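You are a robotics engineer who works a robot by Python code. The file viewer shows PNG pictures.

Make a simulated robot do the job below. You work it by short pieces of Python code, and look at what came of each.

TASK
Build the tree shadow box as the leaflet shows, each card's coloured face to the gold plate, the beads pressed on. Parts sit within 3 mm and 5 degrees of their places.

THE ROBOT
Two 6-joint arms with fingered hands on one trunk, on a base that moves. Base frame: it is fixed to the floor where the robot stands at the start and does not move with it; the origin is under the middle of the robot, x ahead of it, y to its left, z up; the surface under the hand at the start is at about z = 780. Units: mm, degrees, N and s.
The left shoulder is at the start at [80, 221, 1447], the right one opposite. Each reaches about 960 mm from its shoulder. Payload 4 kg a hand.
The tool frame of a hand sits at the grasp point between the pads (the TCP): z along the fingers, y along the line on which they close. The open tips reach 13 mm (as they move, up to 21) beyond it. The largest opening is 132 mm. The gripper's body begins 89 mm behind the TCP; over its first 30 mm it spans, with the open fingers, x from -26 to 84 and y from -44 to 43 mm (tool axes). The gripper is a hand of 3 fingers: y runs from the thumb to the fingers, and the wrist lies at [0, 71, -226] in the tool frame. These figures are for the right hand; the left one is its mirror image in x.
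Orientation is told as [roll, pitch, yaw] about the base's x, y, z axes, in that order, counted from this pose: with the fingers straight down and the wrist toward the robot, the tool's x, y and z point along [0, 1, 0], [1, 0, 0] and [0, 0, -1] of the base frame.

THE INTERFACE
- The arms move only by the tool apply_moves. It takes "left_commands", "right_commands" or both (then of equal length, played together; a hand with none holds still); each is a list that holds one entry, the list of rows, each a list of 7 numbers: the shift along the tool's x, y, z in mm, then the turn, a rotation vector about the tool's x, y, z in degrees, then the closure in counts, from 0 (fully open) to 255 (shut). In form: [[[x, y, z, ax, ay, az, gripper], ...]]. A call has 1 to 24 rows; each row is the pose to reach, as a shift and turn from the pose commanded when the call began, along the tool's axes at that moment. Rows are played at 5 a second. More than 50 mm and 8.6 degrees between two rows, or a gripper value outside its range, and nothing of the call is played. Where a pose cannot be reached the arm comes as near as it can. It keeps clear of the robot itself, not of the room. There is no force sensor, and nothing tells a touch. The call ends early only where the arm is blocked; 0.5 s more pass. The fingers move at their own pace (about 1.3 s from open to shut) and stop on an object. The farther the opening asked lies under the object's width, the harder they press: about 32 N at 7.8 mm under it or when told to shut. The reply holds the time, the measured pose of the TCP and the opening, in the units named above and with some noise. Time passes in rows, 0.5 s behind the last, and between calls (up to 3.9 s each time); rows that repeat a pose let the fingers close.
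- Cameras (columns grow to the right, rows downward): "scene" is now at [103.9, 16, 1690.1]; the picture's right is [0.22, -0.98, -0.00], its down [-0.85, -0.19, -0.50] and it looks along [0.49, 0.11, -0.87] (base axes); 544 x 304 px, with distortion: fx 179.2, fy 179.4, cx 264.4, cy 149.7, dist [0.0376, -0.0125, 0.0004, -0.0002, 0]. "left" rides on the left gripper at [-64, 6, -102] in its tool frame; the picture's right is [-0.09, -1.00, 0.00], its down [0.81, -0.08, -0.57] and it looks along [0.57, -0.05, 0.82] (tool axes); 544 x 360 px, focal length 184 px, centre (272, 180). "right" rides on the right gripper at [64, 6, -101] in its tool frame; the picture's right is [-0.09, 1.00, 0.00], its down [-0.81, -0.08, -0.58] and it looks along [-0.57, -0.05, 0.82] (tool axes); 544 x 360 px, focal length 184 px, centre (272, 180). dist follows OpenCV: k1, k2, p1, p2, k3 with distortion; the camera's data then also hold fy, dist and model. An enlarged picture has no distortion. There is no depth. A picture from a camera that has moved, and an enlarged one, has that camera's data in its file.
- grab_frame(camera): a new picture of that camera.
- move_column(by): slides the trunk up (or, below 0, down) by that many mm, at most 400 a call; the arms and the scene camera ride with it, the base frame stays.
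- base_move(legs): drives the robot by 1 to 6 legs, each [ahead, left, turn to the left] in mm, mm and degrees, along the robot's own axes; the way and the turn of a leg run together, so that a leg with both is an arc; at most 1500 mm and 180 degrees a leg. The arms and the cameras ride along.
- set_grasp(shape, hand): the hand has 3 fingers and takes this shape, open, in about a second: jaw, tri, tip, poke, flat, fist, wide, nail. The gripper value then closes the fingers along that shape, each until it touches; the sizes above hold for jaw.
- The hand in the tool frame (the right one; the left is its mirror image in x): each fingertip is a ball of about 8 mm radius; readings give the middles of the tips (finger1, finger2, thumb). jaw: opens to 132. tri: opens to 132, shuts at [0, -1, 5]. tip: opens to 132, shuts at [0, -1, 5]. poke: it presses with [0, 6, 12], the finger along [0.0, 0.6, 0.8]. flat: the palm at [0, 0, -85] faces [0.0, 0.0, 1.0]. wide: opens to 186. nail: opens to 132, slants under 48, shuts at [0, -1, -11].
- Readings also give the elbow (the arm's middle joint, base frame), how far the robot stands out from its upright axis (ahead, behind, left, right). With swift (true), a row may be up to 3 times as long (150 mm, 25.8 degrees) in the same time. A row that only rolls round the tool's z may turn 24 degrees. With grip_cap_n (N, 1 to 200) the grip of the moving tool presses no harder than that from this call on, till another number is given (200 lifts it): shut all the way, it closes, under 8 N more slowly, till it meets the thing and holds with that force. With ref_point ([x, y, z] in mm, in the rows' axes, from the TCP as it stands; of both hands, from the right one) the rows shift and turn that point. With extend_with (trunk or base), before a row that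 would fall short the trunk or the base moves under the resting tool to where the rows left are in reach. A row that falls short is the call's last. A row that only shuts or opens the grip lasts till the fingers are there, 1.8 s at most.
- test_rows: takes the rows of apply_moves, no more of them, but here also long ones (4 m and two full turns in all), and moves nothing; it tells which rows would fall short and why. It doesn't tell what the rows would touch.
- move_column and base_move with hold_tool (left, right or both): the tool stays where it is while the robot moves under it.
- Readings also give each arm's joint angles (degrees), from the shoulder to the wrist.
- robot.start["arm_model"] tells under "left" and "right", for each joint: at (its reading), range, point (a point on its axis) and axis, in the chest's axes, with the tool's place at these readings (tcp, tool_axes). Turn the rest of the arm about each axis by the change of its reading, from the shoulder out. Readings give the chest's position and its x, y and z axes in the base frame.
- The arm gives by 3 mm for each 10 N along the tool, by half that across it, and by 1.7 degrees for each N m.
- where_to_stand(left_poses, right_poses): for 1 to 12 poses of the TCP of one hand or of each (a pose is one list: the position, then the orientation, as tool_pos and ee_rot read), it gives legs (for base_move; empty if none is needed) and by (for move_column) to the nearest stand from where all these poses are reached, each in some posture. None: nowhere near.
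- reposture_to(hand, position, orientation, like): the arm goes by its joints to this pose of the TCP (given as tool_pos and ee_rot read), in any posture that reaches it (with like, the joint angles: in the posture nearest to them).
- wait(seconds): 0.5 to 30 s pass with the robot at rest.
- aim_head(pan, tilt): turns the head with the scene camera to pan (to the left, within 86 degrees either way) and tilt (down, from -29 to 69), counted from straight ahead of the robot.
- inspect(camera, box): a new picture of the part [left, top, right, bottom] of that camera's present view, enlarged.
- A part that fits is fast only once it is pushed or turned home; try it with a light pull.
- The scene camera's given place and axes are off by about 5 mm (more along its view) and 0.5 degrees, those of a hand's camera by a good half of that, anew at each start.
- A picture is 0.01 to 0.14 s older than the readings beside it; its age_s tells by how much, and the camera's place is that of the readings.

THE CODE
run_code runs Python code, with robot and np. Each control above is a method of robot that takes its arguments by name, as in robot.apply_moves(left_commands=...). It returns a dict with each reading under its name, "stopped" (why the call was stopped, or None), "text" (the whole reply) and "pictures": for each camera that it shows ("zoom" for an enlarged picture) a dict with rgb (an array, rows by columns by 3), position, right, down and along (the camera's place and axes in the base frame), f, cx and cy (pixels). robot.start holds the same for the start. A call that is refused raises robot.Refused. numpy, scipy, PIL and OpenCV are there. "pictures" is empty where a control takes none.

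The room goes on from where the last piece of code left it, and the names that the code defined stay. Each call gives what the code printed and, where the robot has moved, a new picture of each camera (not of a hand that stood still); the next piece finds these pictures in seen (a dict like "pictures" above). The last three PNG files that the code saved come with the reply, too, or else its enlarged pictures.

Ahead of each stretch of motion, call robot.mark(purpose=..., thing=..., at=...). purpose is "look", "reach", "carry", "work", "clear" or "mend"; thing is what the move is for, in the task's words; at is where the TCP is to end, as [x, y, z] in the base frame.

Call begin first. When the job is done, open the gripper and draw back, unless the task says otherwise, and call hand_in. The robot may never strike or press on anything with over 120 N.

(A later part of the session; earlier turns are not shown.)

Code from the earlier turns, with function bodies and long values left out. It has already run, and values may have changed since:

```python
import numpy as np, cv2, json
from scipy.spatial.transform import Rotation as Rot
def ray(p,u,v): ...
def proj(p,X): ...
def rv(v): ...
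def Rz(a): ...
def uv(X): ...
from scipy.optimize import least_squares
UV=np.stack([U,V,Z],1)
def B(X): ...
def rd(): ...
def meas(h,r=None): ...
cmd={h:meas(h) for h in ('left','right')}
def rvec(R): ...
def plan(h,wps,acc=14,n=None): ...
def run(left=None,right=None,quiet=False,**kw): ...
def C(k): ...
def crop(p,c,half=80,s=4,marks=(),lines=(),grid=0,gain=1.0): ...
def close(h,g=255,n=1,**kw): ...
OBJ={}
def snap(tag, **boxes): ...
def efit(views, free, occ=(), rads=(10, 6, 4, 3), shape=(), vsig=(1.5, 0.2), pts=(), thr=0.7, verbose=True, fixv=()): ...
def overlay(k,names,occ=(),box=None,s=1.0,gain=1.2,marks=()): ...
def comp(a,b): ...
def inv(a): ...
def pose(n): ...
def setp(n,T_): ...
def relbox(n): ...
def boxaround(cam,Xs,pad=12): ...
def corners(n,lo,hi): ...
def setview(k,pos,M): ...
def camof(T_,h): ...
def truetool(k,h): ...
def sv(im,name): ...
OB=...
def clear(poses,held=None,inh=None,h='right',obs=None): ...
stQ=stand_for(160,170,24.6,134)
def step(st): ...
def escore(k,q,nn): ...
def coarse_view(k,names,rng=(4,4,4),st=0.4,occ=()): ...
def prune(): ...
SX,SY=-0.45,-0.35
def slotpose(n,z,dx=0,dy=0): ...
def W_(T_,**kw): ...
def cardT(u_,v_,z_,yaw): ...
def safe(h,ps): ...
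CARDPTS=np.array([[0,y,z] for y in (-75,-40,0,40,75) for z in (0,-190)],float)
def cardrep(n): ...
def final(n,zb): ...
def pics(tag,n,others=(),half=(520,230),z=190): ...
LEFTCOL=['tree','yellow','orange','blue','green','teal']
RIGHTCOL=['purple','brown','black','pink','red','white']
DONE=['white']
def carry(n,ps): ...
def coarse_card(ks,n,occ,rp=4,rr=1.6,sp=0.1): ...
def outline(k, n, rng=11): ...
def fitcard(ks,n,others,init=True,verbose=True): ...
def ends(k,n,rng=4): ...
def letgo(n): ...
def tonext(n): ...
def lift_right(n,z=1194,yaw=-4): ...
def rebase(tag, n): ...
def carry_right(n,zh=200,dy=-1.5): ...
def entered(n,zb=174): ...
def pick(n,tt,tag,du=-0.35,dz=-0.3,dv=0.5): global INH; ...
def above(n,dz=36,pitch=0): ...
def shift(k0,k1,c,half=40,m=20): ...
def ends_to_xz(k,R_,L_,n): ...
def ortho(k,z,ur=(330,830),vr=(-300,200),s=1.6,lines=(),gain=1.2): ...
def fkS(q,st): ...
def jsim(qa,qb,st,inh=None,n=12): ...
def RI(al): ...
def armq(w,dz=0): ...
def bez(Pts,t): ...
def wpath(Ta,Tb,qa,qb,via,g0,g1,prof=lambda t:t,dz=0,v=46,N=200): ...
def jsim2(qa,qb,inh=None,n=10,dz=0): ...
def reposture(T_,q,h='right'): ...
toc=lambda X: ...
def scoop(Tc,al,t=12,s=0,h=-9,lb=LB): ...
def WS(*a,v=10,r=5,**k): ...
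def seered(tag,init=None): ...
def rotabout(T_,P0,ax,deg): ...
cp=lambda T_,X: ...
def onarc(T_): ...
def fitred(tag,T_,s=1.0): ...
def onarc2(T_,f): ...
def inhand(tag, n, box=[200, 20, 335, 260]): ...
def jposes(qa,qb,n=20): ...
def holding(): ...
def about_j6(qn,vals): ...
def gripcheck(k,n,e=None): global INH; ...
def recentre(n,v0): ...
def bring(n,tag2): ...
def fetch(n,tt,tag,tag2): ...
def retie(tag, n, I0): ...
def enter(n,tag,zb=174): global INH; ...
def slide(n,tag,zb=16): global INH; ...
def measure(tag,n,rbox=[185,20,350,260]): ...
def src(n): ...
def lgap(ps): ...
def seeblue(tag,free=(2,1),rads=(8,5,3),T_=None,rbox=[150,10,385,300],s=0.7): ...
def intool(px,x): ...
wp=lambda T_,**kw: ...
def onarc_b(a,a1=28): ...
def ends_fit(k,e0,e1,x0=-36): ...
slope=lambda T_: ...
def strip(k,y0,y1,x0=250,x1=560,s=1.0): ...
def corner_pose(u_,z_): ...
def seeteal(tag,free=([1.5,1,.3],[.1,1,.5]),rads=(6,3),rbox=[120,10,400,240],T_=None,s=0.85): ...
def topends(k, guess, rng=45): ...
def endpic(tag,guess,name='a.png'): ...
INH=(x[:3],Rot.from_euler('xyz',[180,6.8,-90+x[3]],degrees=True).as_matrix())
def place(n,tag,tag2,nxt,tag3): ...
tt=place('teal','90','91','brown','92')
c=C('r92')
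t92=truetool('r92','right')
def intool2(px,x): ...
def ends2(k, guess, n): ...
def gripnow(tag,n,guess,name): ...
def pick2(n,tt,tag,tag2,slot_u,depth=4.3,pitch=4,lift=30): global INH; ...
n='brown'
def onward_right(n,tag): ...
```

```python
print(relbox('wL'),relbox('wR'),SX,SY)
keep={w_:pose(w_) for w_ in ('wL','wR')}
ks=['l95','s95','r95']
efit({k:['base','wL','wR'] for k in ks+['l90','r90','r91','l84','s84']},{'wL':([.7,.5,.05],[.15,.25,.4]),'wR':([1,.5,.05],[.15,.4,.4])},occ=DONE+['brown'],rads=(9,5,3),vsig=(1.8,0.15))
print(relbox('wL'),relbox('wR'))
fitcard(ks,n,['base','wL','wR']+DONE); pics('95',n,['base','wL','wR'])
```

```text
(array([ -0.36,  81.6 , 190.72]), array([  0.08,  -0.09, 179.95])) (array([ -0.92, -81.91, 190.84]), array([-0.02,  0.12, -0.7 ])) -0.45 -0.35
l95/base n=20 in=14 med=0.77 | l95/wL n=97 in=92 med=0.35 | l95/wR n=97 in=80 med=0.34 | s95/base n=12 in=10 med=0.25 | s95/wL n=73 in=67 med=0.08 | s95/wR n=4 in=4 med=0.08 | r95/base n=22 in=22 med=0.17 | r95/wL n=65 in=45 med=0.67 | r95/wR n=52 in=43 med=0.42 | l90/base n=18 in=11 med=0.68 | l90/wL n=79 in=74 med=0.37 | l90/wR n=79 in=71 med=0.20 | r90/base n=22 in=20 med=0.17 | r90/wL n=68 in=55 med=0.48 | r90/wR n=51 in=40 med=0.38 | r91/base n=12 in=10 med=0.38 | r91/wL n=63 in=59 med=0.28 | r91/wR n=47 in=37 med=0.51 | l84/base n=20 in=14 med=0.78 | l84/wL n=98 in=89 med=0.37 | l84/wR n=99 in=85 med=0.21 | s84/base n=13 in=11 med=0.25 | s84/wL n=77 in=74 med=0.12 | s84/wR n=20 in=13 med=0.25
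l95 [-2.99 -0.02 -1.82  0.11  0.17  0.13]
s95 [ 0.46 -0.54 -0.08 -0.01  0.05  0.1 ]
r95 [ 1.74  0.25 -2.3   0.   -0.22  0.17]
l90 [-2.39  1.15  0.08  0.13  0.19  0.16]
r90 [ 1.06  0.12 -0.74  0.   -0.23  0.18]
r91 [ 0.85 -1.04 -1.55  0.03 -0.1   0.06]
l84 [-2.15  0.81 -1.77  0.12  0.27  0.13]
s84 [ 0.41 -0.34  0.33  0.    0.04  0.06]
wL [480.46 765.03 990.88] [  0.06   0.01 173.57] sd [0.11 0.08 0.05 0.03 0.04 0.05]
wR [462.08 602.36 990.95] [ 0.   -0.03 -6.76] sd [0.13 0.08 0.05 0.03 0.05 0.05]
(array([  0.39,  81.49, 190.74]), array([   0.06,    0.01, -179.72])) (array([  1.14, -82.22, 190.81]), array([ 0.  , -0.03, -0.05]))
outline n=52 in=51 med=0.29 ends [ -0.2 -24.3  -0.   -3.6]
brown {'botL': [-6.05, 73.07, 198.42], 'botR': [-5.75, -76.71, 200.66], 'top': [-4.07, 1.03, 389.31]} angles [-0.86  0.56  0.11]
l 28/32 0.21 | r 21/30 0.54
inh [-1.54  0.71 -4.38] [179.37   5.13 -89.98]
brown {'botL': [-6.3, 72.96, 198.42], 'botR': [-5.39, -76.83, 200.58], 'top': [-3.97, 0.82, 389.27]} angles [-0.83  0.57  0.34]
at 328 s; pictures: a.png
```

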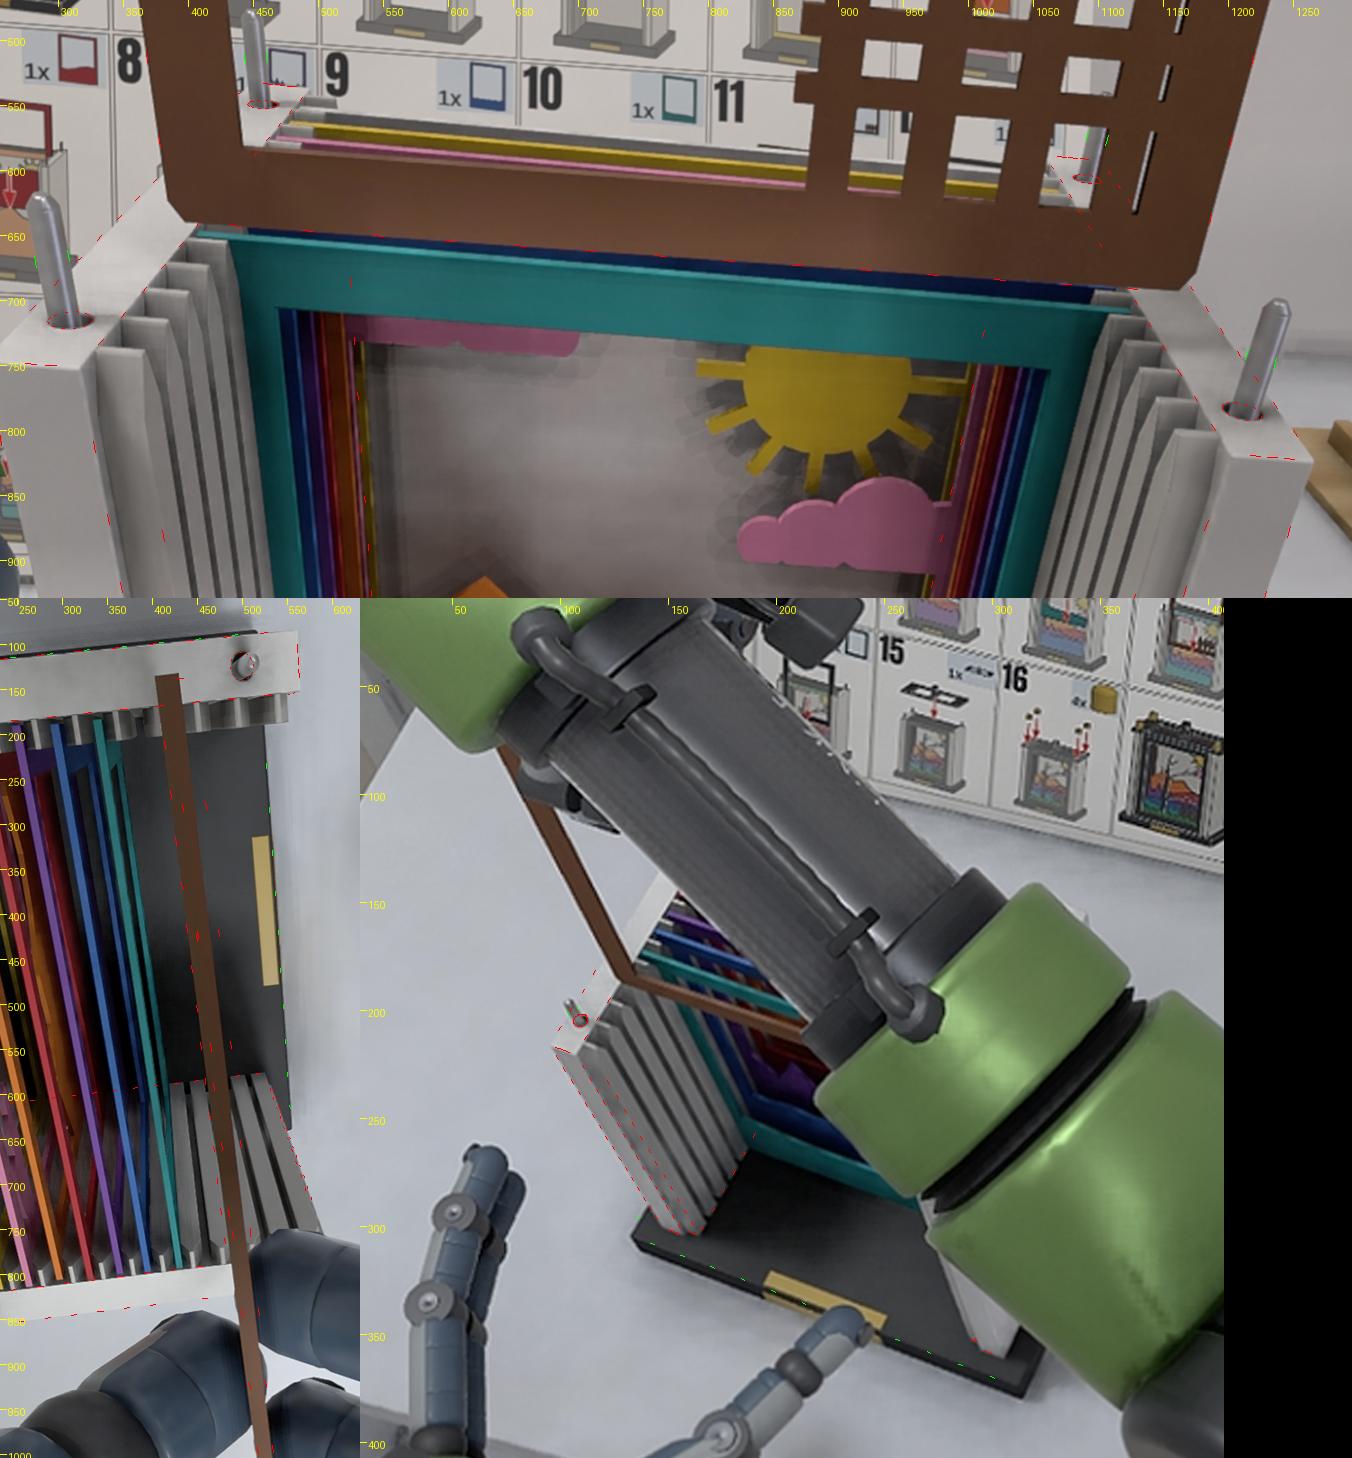

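```python
SX,SY=0.75,-0.36
def fitcard(ks,n,others,init=True,verbose=True):
    kr=[k for k in ks if k[0]=='r'][0]; kl=[k for k in ks if k[0]=='l'][0]; tt=truetool(kr,'right')
    setp(n,comp(tt,INH)); cr,cl=C(kr),C(kl); e=[]
    for z in ends(kr,n,4):
        pr=proj(cr,cp(pose(n),z[2]))[0]; e.append(z if np.linalg.norm(pr-z[3])<5 else (*z[:3],pr)); print('end off',np.round(z[3]-pr,1),end=' ')
    for it in range(2):
        L=outline(kl,n); X=np.array([a[0] for a in L],float); q=np.array([a[1] for a in L]); nn=np.array([a[2] for a in L]); T0_=pose(n)
        def f(x):
            p,R=T0_[0]+T0_[1]@x[:3],T0_[1]@rv(x[3:]); a=((proj(cl,X@R.T+p)-q)*nn).sum(1)
            b=np.concatenate([proj(cr,p+R@np.array(z[2],float))[0]-z[3] for z in e]); return np.r_[a,b*0.7,x/[3,3,3,2,4,2]]
        s=least_squares(f,np.zeros(6),loss='soft_l1',f_scale=1.0); s=least_squares(f,s.x,loss='cauchy',f_scale=1.5); x=s.x; setp(n,(T0_[0]+T0_[1]@x[:3],T0_[1]@rv(x[3:])))
    r_=f(x); print('outline n=%d in=%d med=%.2f'%(len(L),(np.abs(r_[:len(L)])<1.5).sum(),np.median(np.abs(r_[:len(L)]))),'ends',np.round(r_[len(L):len(L)+4]/0.7,1))
    I_=comp(inv(tt),pose(n)); print('inh',I_[0],Rot.from_matrix(I_[1]).as_euler('xyz',degrees=True)); cardrep(n)
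fitcard(['l95','s95','r95'],n,[])
tt=place('brown','95','96','tree','97')
```

```text
end off [ 3.9 36.4] end off [-0.6 -5.4] outline n=52 in=52 med=0.23 ends [ -0.5   1.3   2.1 -10.6]
inh [-1.08  0.91 -4.39] [179.55   5.18 -89.99]
brown {'botL': [-7.56, 73.1, 198.67], 'botR': [-6.62, -76.69, 200.38], 'top': [-5.37, 0.38, 389.31]} angles [-0.65  0.52  0.35]
right uv [ 452.21  687.98 1159.6 ] err [3.61 0.49 1.39] rot err [0.02 0.2  0.17] open 0.8 q [ -40.5   34.7   78.3  -32.6  -98.9 -118.2]
t 329.5 chest z 1578.7 stopped None
[0.7, 0.77, 0.74] l/base 12/20 0.80 | l/wL 90/96 0.37 | l/wR 71/85 0.33 | s/base 11/13 0.28 | s/wL 70/76 0.10 | s/wR 12/15 0.12 | r/base 12/13 0.22 | r/wL 52/63 0.47 | r/wR 38/53 0.38
tool [ 1.12 -0.33  1.44] [ 0.11 -0.02 -0.01] view [ 0.77 -1.05 -2.15 -0.02 -0.21  0.21]
end off [ 2.3 21.1] end off [-0.2 -2.2] outline n=51 in=47 med=0.06 ends [-0.4  1.1  6.7 -5.5]
inh [-1.06  1.37 -4.49] [179.44   5.11 -90.44]
brown {'botL': [-0.62, 74.84, 173.55], 'botR': [1.45, -74.94, 175.12], 'top': [2.29, 1.97, 364.11]} angles [-0.6   0.58  0.79]
right uv [ 447.14  685.64 1001.8 ] err [0.   0.1  0.55] rot err [0.18 0.28 0.05] open 5.5 q [ -42.8   30.4   58.3  -38.8  -78.4 -100.8]
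t 333.0 chest z 1580.5 stopped None
right uv [ 460.15  263.82 1010.2 ] err [ 1.75  1.33 -1.  ] rot err [ 0.   0.  -0.3] open 7.0 q [   2.6  -20.5  120.4  -15.9  -63.1 -155. ]
t 337.1 chest z 1578.5 stopped None
(array([ 2.5,  0. , -2. ]), 0.71, 0.31)
tree 22/39 0.79 | green 48/58 0.55 | lid 8/13 0.70
tool [ 461.7   262.62 1010.14] [ 3.3   0.13 -1.06] [ 0.06  0.66 -0.08]
tree [456.92 263.   975.21] moved [-0.08  0.01  0.1 ] [ 0.09 -0.63 -0.13] [(np.int64(38), 40)]
at 337 s; pictures: scene, right, b.png, a.png
```

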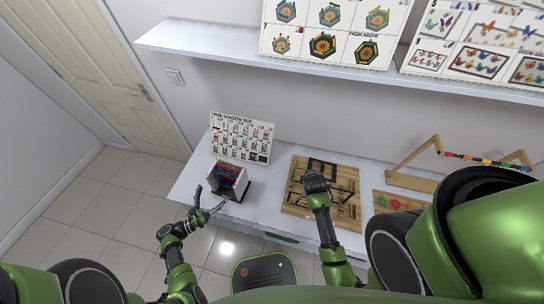

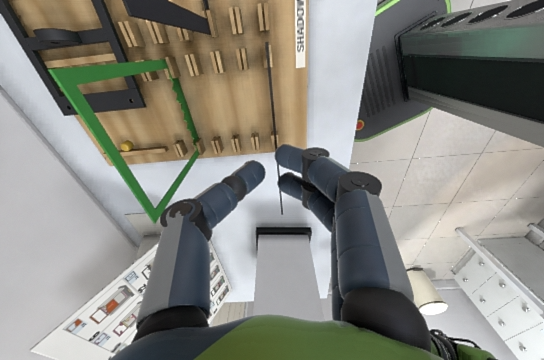

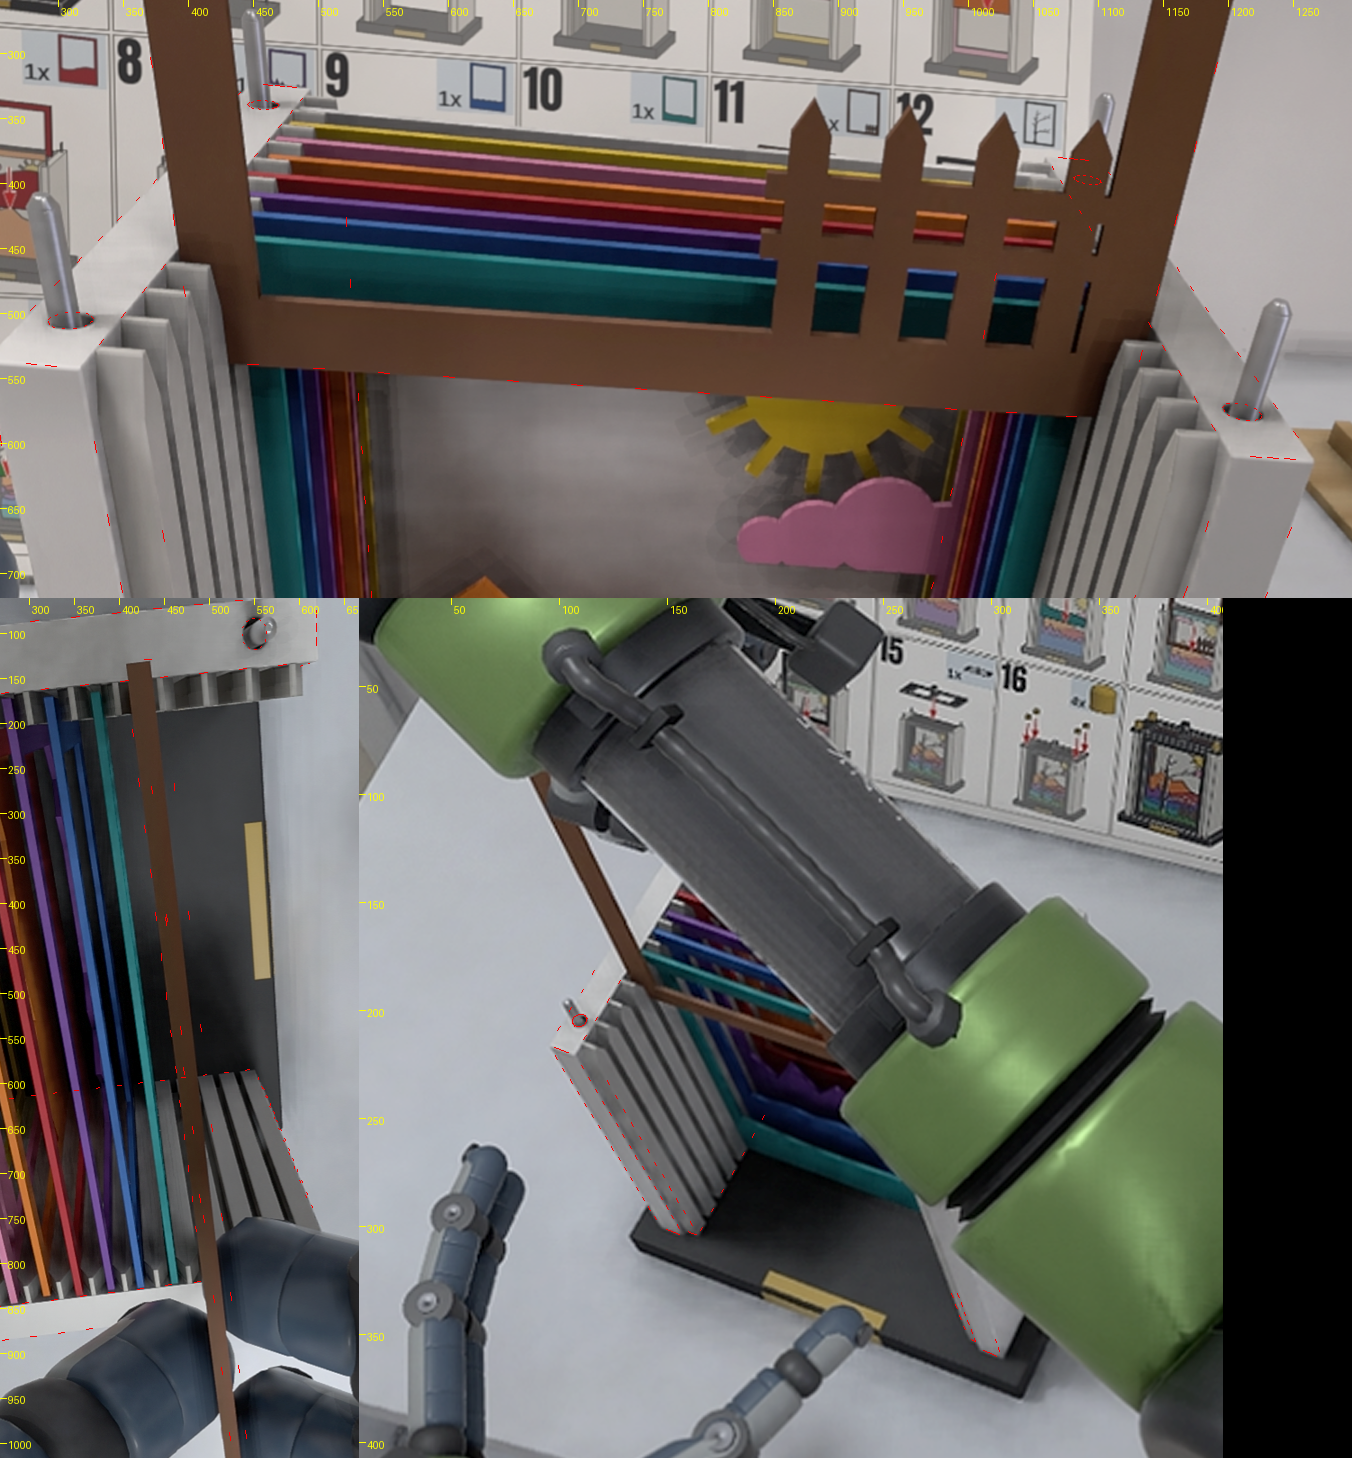

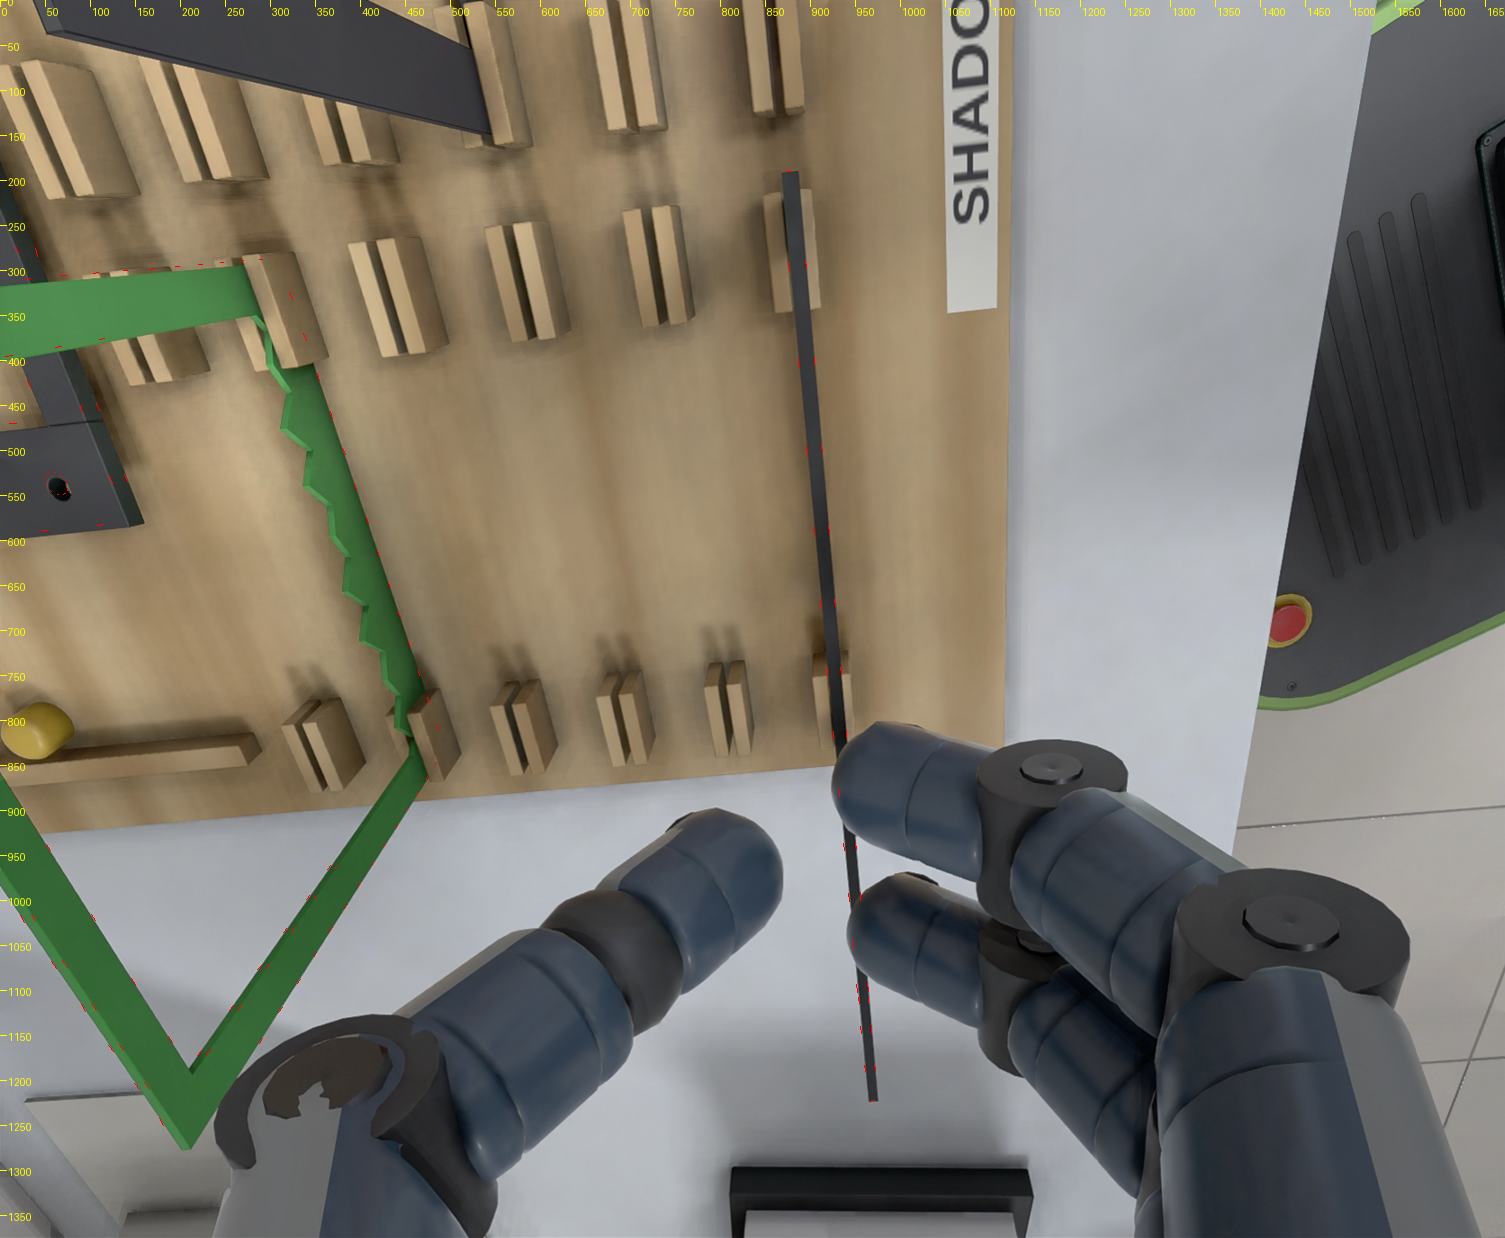

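```python
k='r97'; print('top centre in tool',ends_fit(k,(877.5,191),(971,1223),0))
setview(k,*camof(meas('right'),'right'))
efit({k:['lid','black','tree','green']},{'green':([2,1,.1],[.1,.7,.4]),'tree':([2,1,.1],[.1,.7,.4])},rads=(12,6,3),vsig=(2,.12))
tt=truetool(k,'right'); print(uv(tt[0]),UV.T@rvec(tt[1]@cmd['right'][1].T),comp(inv(tt),pose('tree'))[0]); sv(overlay(k,['lid','black','tree','green'],s=0.8),'a.png')
k=snap('97',left=boxaround('left',corners('base',(-75,-100,0),(75,100,210))))[0]; sv(crop(C(k),(C(k)['rgb'].shape[1]//2,C(k)['rgb'].shape[0]//2),(C(k)['rgb'].shape[1]//2,C(k)['rgb'].shape[0]//2),0.7),'b.png')
```

```text
top centre in tool [-0.36  4.51 34.9  -0.31]
r97/lid n=20 in=20 med=0.20 | r97/black n=27 in=16 med=0.74 | r97/tree n=37 in=35 med=0.09 | r97/green n=63 in=62 med=0.27
r97 [-1.16  0.   -1.37  0.14  0.15  0.13]
green [598.39 262.68 975.36] [-0.13 -1.5  -0.43] sd [0.26 0.15 0.09 0.06 0.07 0.11]
tree [454.88 262.87 975.18] [ 0.08 -0.82 -0.3 ] sd [0.29 0.17 0.1  0.1  0.16 0.07]
[ 459.47  262.65 1010.27] [-0.19  0.3  -0.29] [-0.29  4.41 35.11]
at 337 s; pictures: a.png, b.png
```

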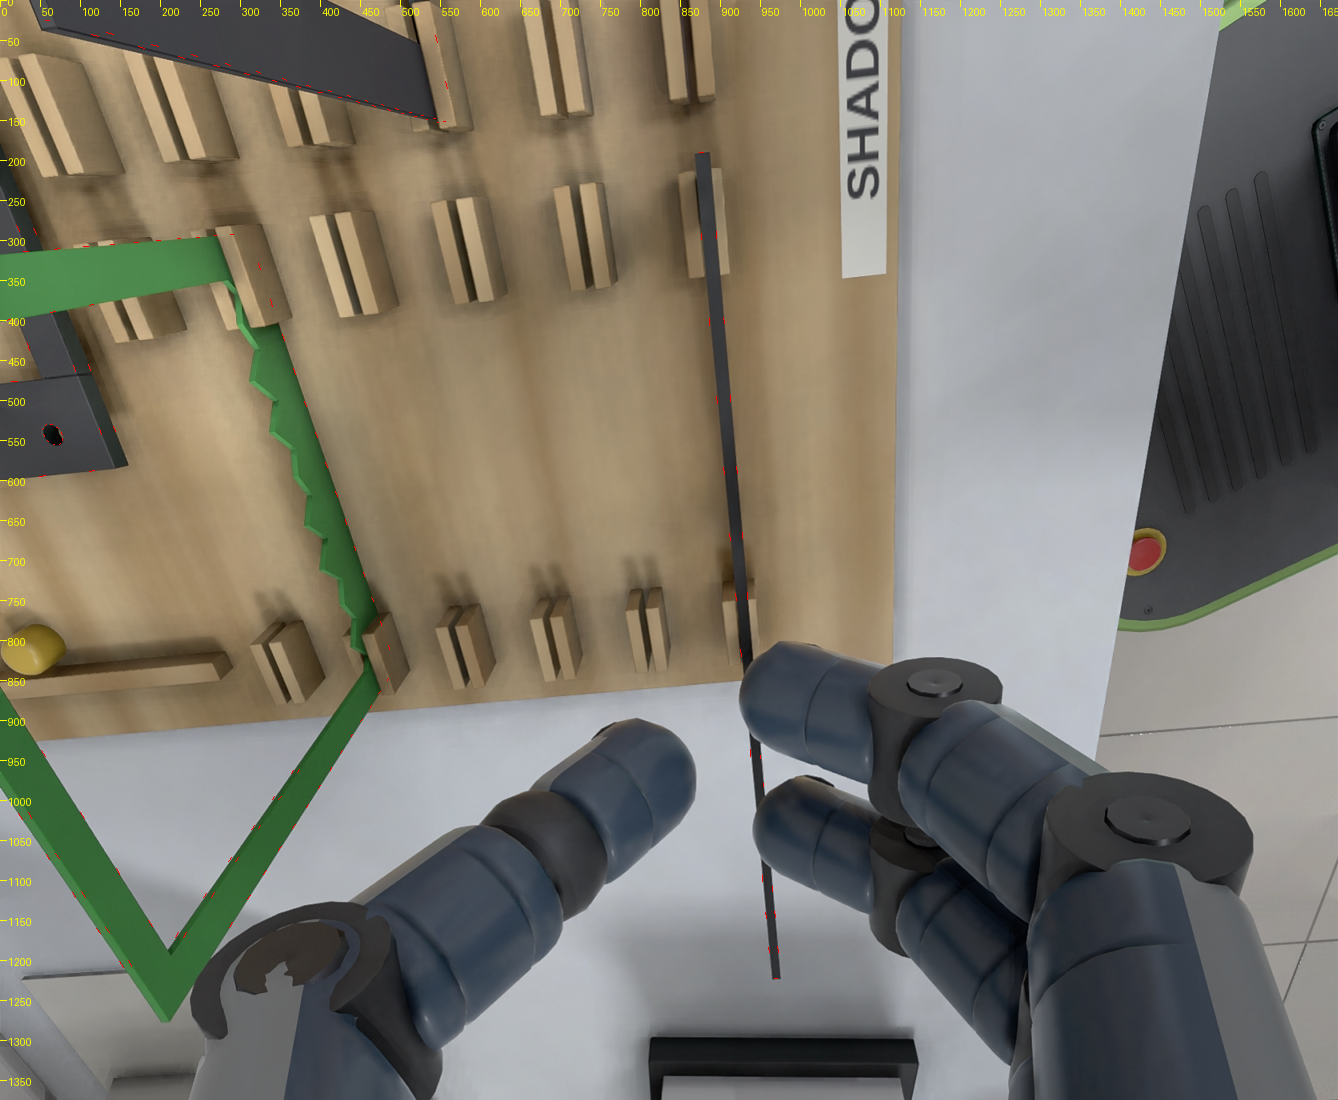

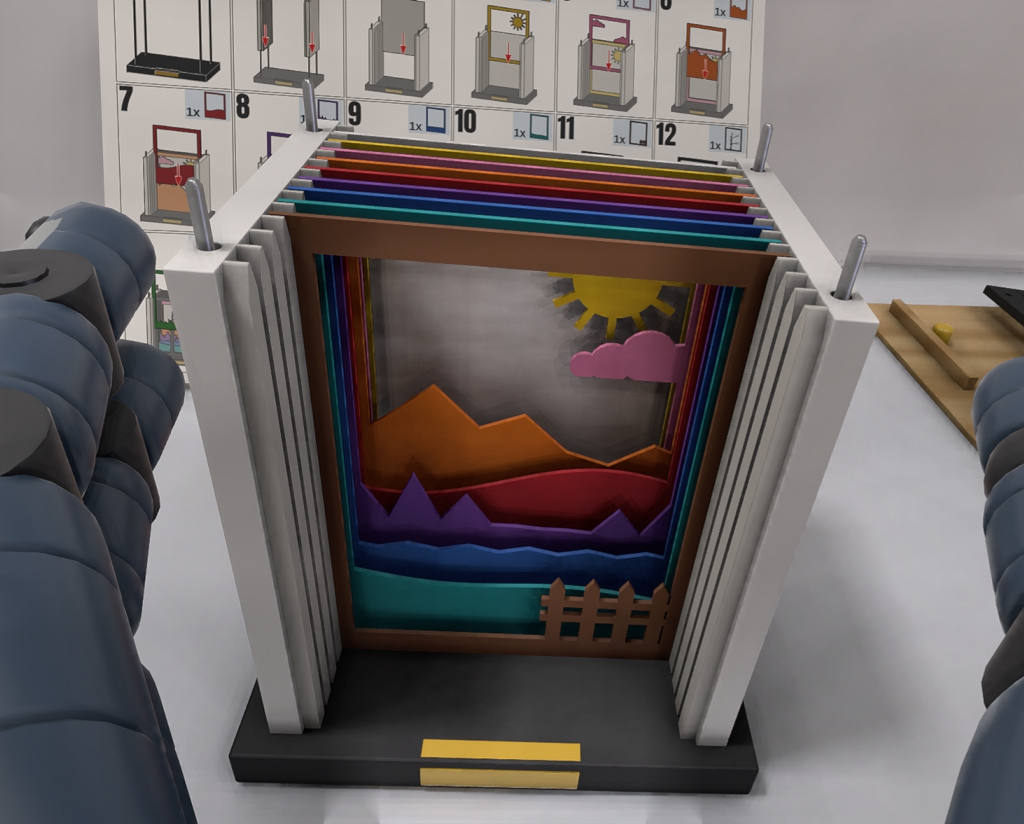

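```python
n='tree'; x,x2=pick2(n,tt,'98','99',457.0,depth=3.8,pitch=5)
```

```text
right uv [458.28 264.27 971.4 ] err [2.33 1.4  0.04] rot err [ 0.3  -0.3   0.17] open 1.2 q [   3.9  -18.4  113.1  -13.2  -61.7 -156.4]
t 339.6 chest z 1578.5 stopped None
98 ends [342.6  97.1] [ 479.8 1355.6] grip [ 0.77  1.26 -5.46 -0.05] gap 14.2
right uv [ 458.07  263.08 1000.9 ] err [ 0.92  0.21 -0.45] rot err [ 0.2  -0.    0.18] open 1.1 q [   4.6  -17.4  117.6  -11.6  -68.2 -158.7]
t 341.3 chest z 1578.5 stopped None
99 ends [342.7  97.8] [ 482.9 1353.3] grip [ 0.75  1.49 -5.08 -0.24] gap 14.2
at 341 s; pictures: scene, right, a.png, b.png
```

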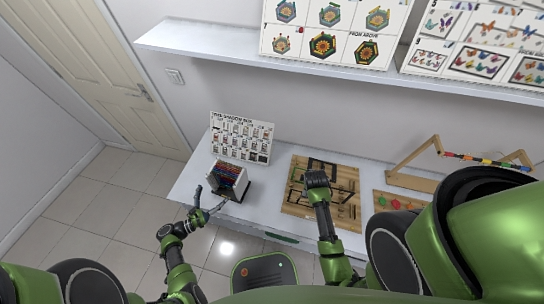

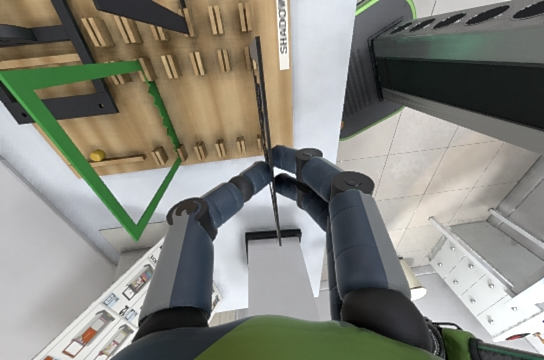

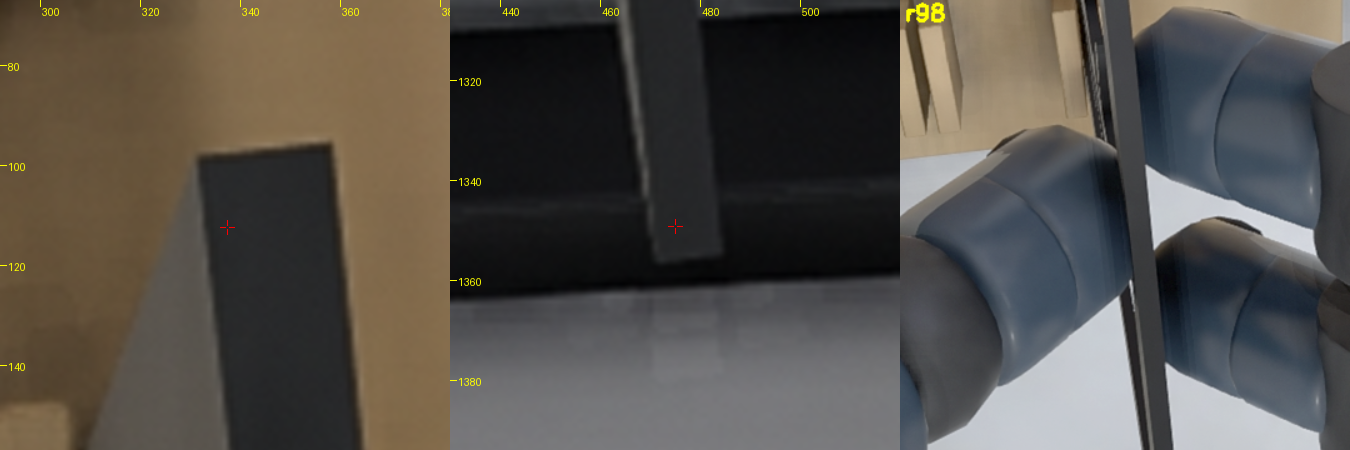

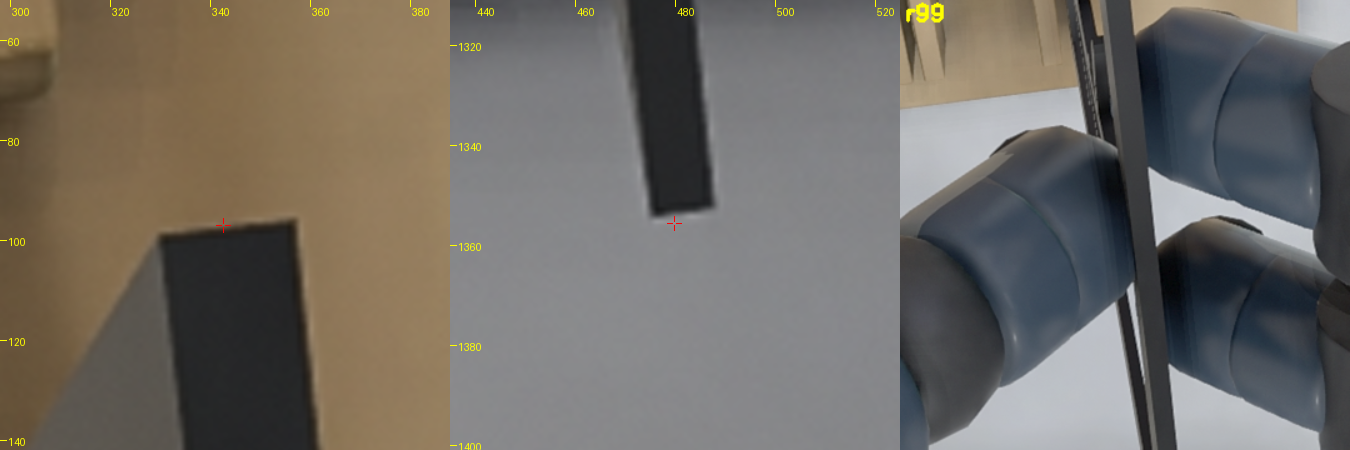

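```python
def tiltfit(k,n):
    global INH
    c=C(k); best=[]
    for al in np.arange(2,11,0.1):
        I_=(INH[0],Rot.from_euler('xyz',[180,al,Rot.from_matrix(INH[1]).as_euler('xyz',degrees=True)[2]],degrees=True).as_matrix()); T_=comp(cmd['right'],I_)
        sx=1 if al>5.3 else -1
        X=np.array([cp(T_,(sx*1.0,-74.9,-s_)) for s_ in np.linspace(50,180,30)]); q=proj(c,X); d=q[-1]-q[0]; d=d/np.linalg.norm(d); nn=np.tile([-d[1],d[0]],(len(q),1))
        best.append((float(escore(k,q[None],nn).mean()),al))
    best.sort(reverse=True); print('tilt',[(round(a,2),round(b,1)) for a,b in best[:6]]); return best[0][1]
al=tiltfit('r99',n); INH=(INH[0],Rot.from_euler('xyz',[180,al,-90+x2[3]],degrees=True).as_matrix()); setp(n,comp(cmd['right'],INH))
sv(overlay('r99',[n],box=(200,0,500,500),s=2),'b.png')
def onward_left(n,tag):
    q=uv(OBJ[n]['p']); s=uv(slotpose(n,0)[0])
    ps=plan('right',[W_(cardT(q[0],q[1]+10,1100,-0.5),v=28,r=45),W_(cardT(q[0]+.3*(s[0]-q[0]),470,1208,-3.5),r=50,v=40),W_(cardT(s[0],s[1],1211,-6.71),r=12,v=40),W_(final(n,200),v=10)],acc=9)
    clear(ps,CARDPTS,INH,obs=dict(shelf=OB['shelf'],leaf=OB['leaf'],rodR=([400,590,780],[545,612,1008]),lefthand=OB['lefthand'])); safe('right',ps); run(right=ps)
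    print('gap',holding()); return measure(tag,n)
assert 4<al<9.5
ks=onward_left(n,'100')
```

```text
tilt [(1.0, np.float64(2.9)), (1.0, np.float64(3.0)), (1.0, np.float64(2.8)), (1.0, np.float64(3.1)), (0.99, np.float64(2.7)), (0.94, np.float64(3.2))]
Traceback (most recent call last):
  File "code206", line 17, in <module>
    assert 4<al<9.5
           ^^^^^^^^
AssertionError
at 341 s; pictures: b.png
```

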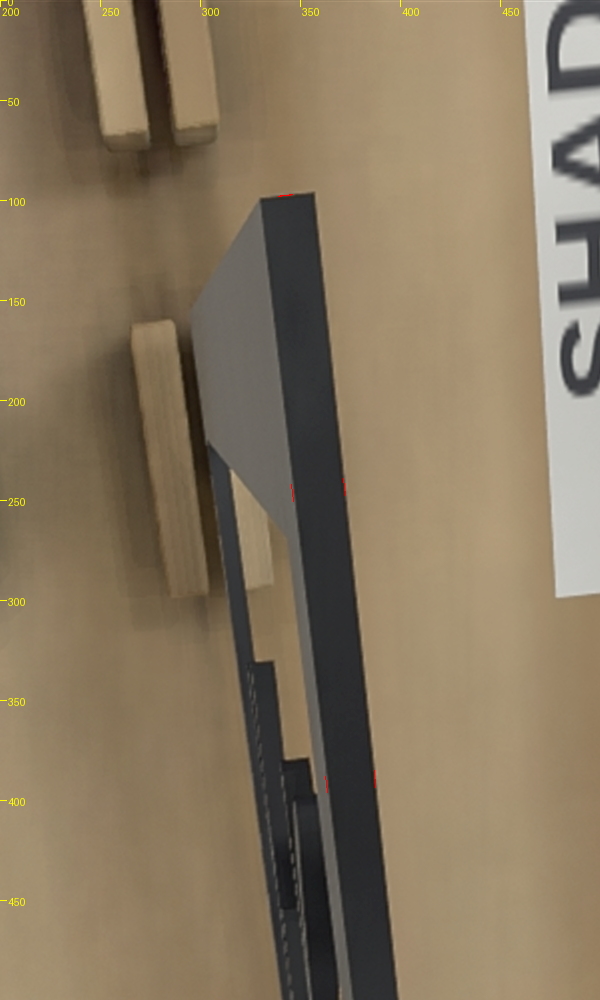

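```python
def tilt_from(k,px,yaw,sx=1):
    c=C(k); out=[]
    for al in np.arange(0,12,0.05):
        T_=comp(cmd['right'],(INH[0],Rot.from_euler('xyz',[180,al,-90+yaw],degrees=True).as_matrix())); out.append((abs(proj(c,cp(T_,(sx,-74.9,-187)))[0][0]-px[0]),al))
    return min(out)[1]
al=tilt_from('r99',(296,157),x2[3]); print(al); assert 4<al<9.5
INH=(INH[0],Rot.from_euler('xyz',[180,al,-90+x2[3]],degrees=True).as_matrix()); setp(n,comp(cmd['right'],INH))
ks=onward_left(n,'100')
```

```text
6.7
{'rodR': (1, 17), 'lefthand': (103, 16)}
right uv [ 435.35  688.5  1186.1 ] err [-2.11  0.08  1.39] rot err [ 0.21 -0.13  0.02] open 1.2 q [ -41.6   35.3   82.3  -32.7 -103.8 -119. ]
t 346.3 chest z 1578.5 stopped None
gap 14.149999999999999
[0.7, 0.78, 0.71] l/base 13/20 0.77 | l/wL 84/96 0.36 | l/wR 84/98 0.43 | s/base 10/12 0.34 | s/wL 68/72 0.10 | s/wR 5/5 0.14 | r/base 21/21 0.30 | r/wL 43/69 0.78 | r/wR 22/33 0.72
tool [-3.75 -0.45  2.86] [-0.01 -0.16  0.02] view [ 1.51 -0.54 -1.05  0.06 -0.25  0.1 ]
end off [0. 0.] end off [0.  0.2] outline n=52 in=49 med=0.08 ends [ 0.3 -0.9 -3.7 -2.7]
inh [ 0.79  1.24 -4.97] [179.75   7.06 -90.05]
tree {'botL': [-1.52, 73.09, 202.38], 'botR': [-1.97, -76.7, 203.07], 'top': [-3.45, -0.93, 392.51]} angles [-0.26 -0.52 -0.17]
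at 346 s; pictures: scene, right, a.png
```

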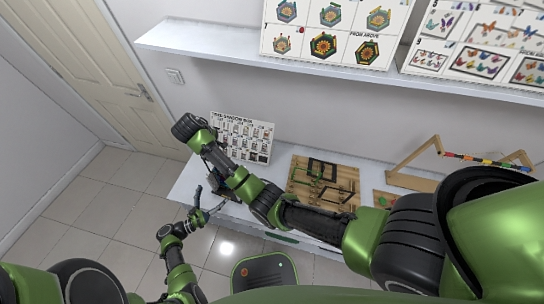

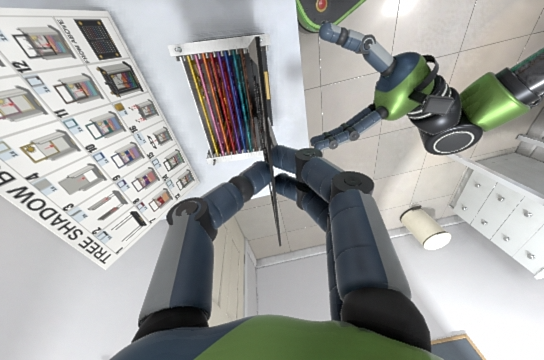

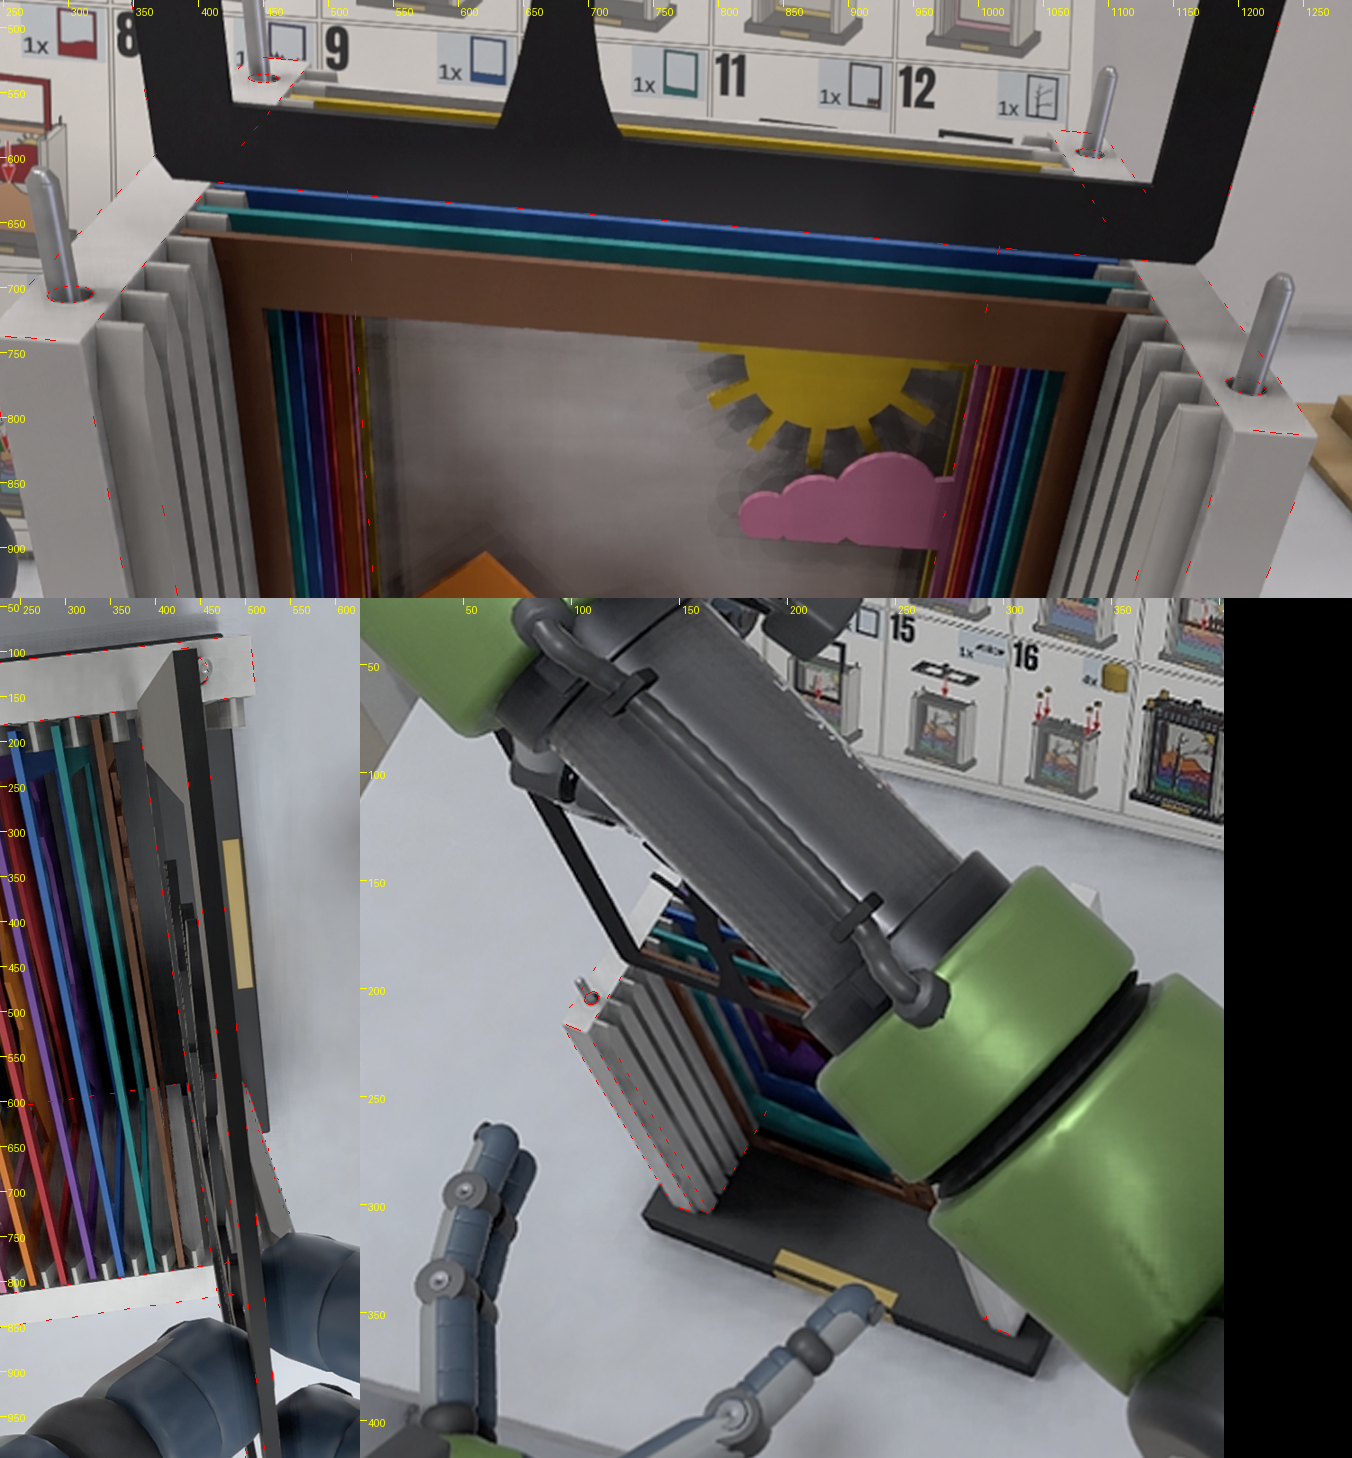

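```python
def rackmeasure(tag,n,rbox=[120,10,400,240]):
    prune(); k=snap(tag,right=rbox)[0]; setview(k,*camof(meas('right'),'right'))
    oc=[c for c in LEFTCOL+RIGHTCOL if c not in DONE]
    print(coarse_view(k,['lid'],occ=oc,rng=(3.5,3.5,3.5),st=0.5))
    efit({k:['lid']},{},occ=oc,rads=(8,4,3),vsig=(2,0.12),verbose=False)
    efit({k:['lid',n]},{n:([2,1,.1],[.1,.7,.4])},occ=[c for c in oc if c!=n],rads=(12,6,3),vsig=(2,.12))
    tt=truetool(k,'right'); print('tool',uv(tt[0]),UV.T@(tt[0]-cmd['right'][0]),UV.T@rvec(tt[1]@cmd['right'][1].T),'top in tool',comp(inv(tt),pose(n))[0])
    sv(overlay(k,[n,'lid'],occ=[c for c in oc if c!=n],s=0.8),'a.png'); return tt
tt=place('tree','100','101','green','102')
```

```text
right uv [ 437.74  690.87 1158.9 ] err [2.1  1.35 0.16] rot err [0.22 0.03 0.  ] open 1.2 q [ -41.5   34.3   79.1  -32.2 -100.2 -116.8]
t 347.9 chest z 1578.5 stopped None
[0.73, 0.77, 0.69] l/base 14/20 0.67 | l/wL 88/97 0.33 | l/wR 80/96 0.48 | s/base 11/12 0.31 | s/wL 66/70 0.10 | r/base 11/11 0.46 | r/wL 44/65 0.62 | r/wR 28/36 0.39
tool [-0.02  0.53  0.37] [ 0.14 -0.03 -0.03] view [ 2.46 -1.06 -1.1  -0.05 -0.24  0.12]
end off [0. 0.] end off [0.2 1.8] outline n=50 in=42 med=0.06 ends [-0.5  1.   0.6 -2.8]
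inh [ 0.69  1.29 -4.99] [179.65   7.15 -90.13]
tree {'botL': [0.39, 75.65, 174.01], 'botR': [0.05, -74.15, 174.56], 'top': [-1.84, 1.44, 364.07]} angles [-0.21 -0.62 -0.13]
right uv [ 438.19  689.54 1001.6 ] err [ 1.07  1.04 -0.21] rot err [ 0.15 -0.02  0.24] open 6.4 q [ -43.8   30.    58.8  -39.   -78.9 -100.5]
t 351.0 chest z 1578.5 stopped None
right uv [ 605.18  261.52 1008.2 ] err [ 5.39 -0.66 -3.  ] rot err [0.  0.2 0.1] open 8.4 q [  10.8    0.5  100.9   -9.9  -62.6 -164.6]
t 355.2 chest z 1578.3 stopped None
(array([-2.5, -0.5,  1.5]), 0.93, 0.28)
r102/lid n=63 in=61 med=0.15 | r102/green n=35 in=35 med=0.05
r102 [ 0.59 -1.43 -0.37 -0.02 -0.02  0.06]
green [598.29 262.56 975.35] [-0.14 -1.41 -0.3 ] sd [0.22 0.29 0.1  0.1  0.16 0.07]
tool [ 602.77  261.55 1008.45] [ 2.98 -0.63 -2.75] [-0.1   0.17  0.12] top in tool [-1.05  4.39 33.11]
at 355 s; pictures: scene, right, b.png, a.png
```

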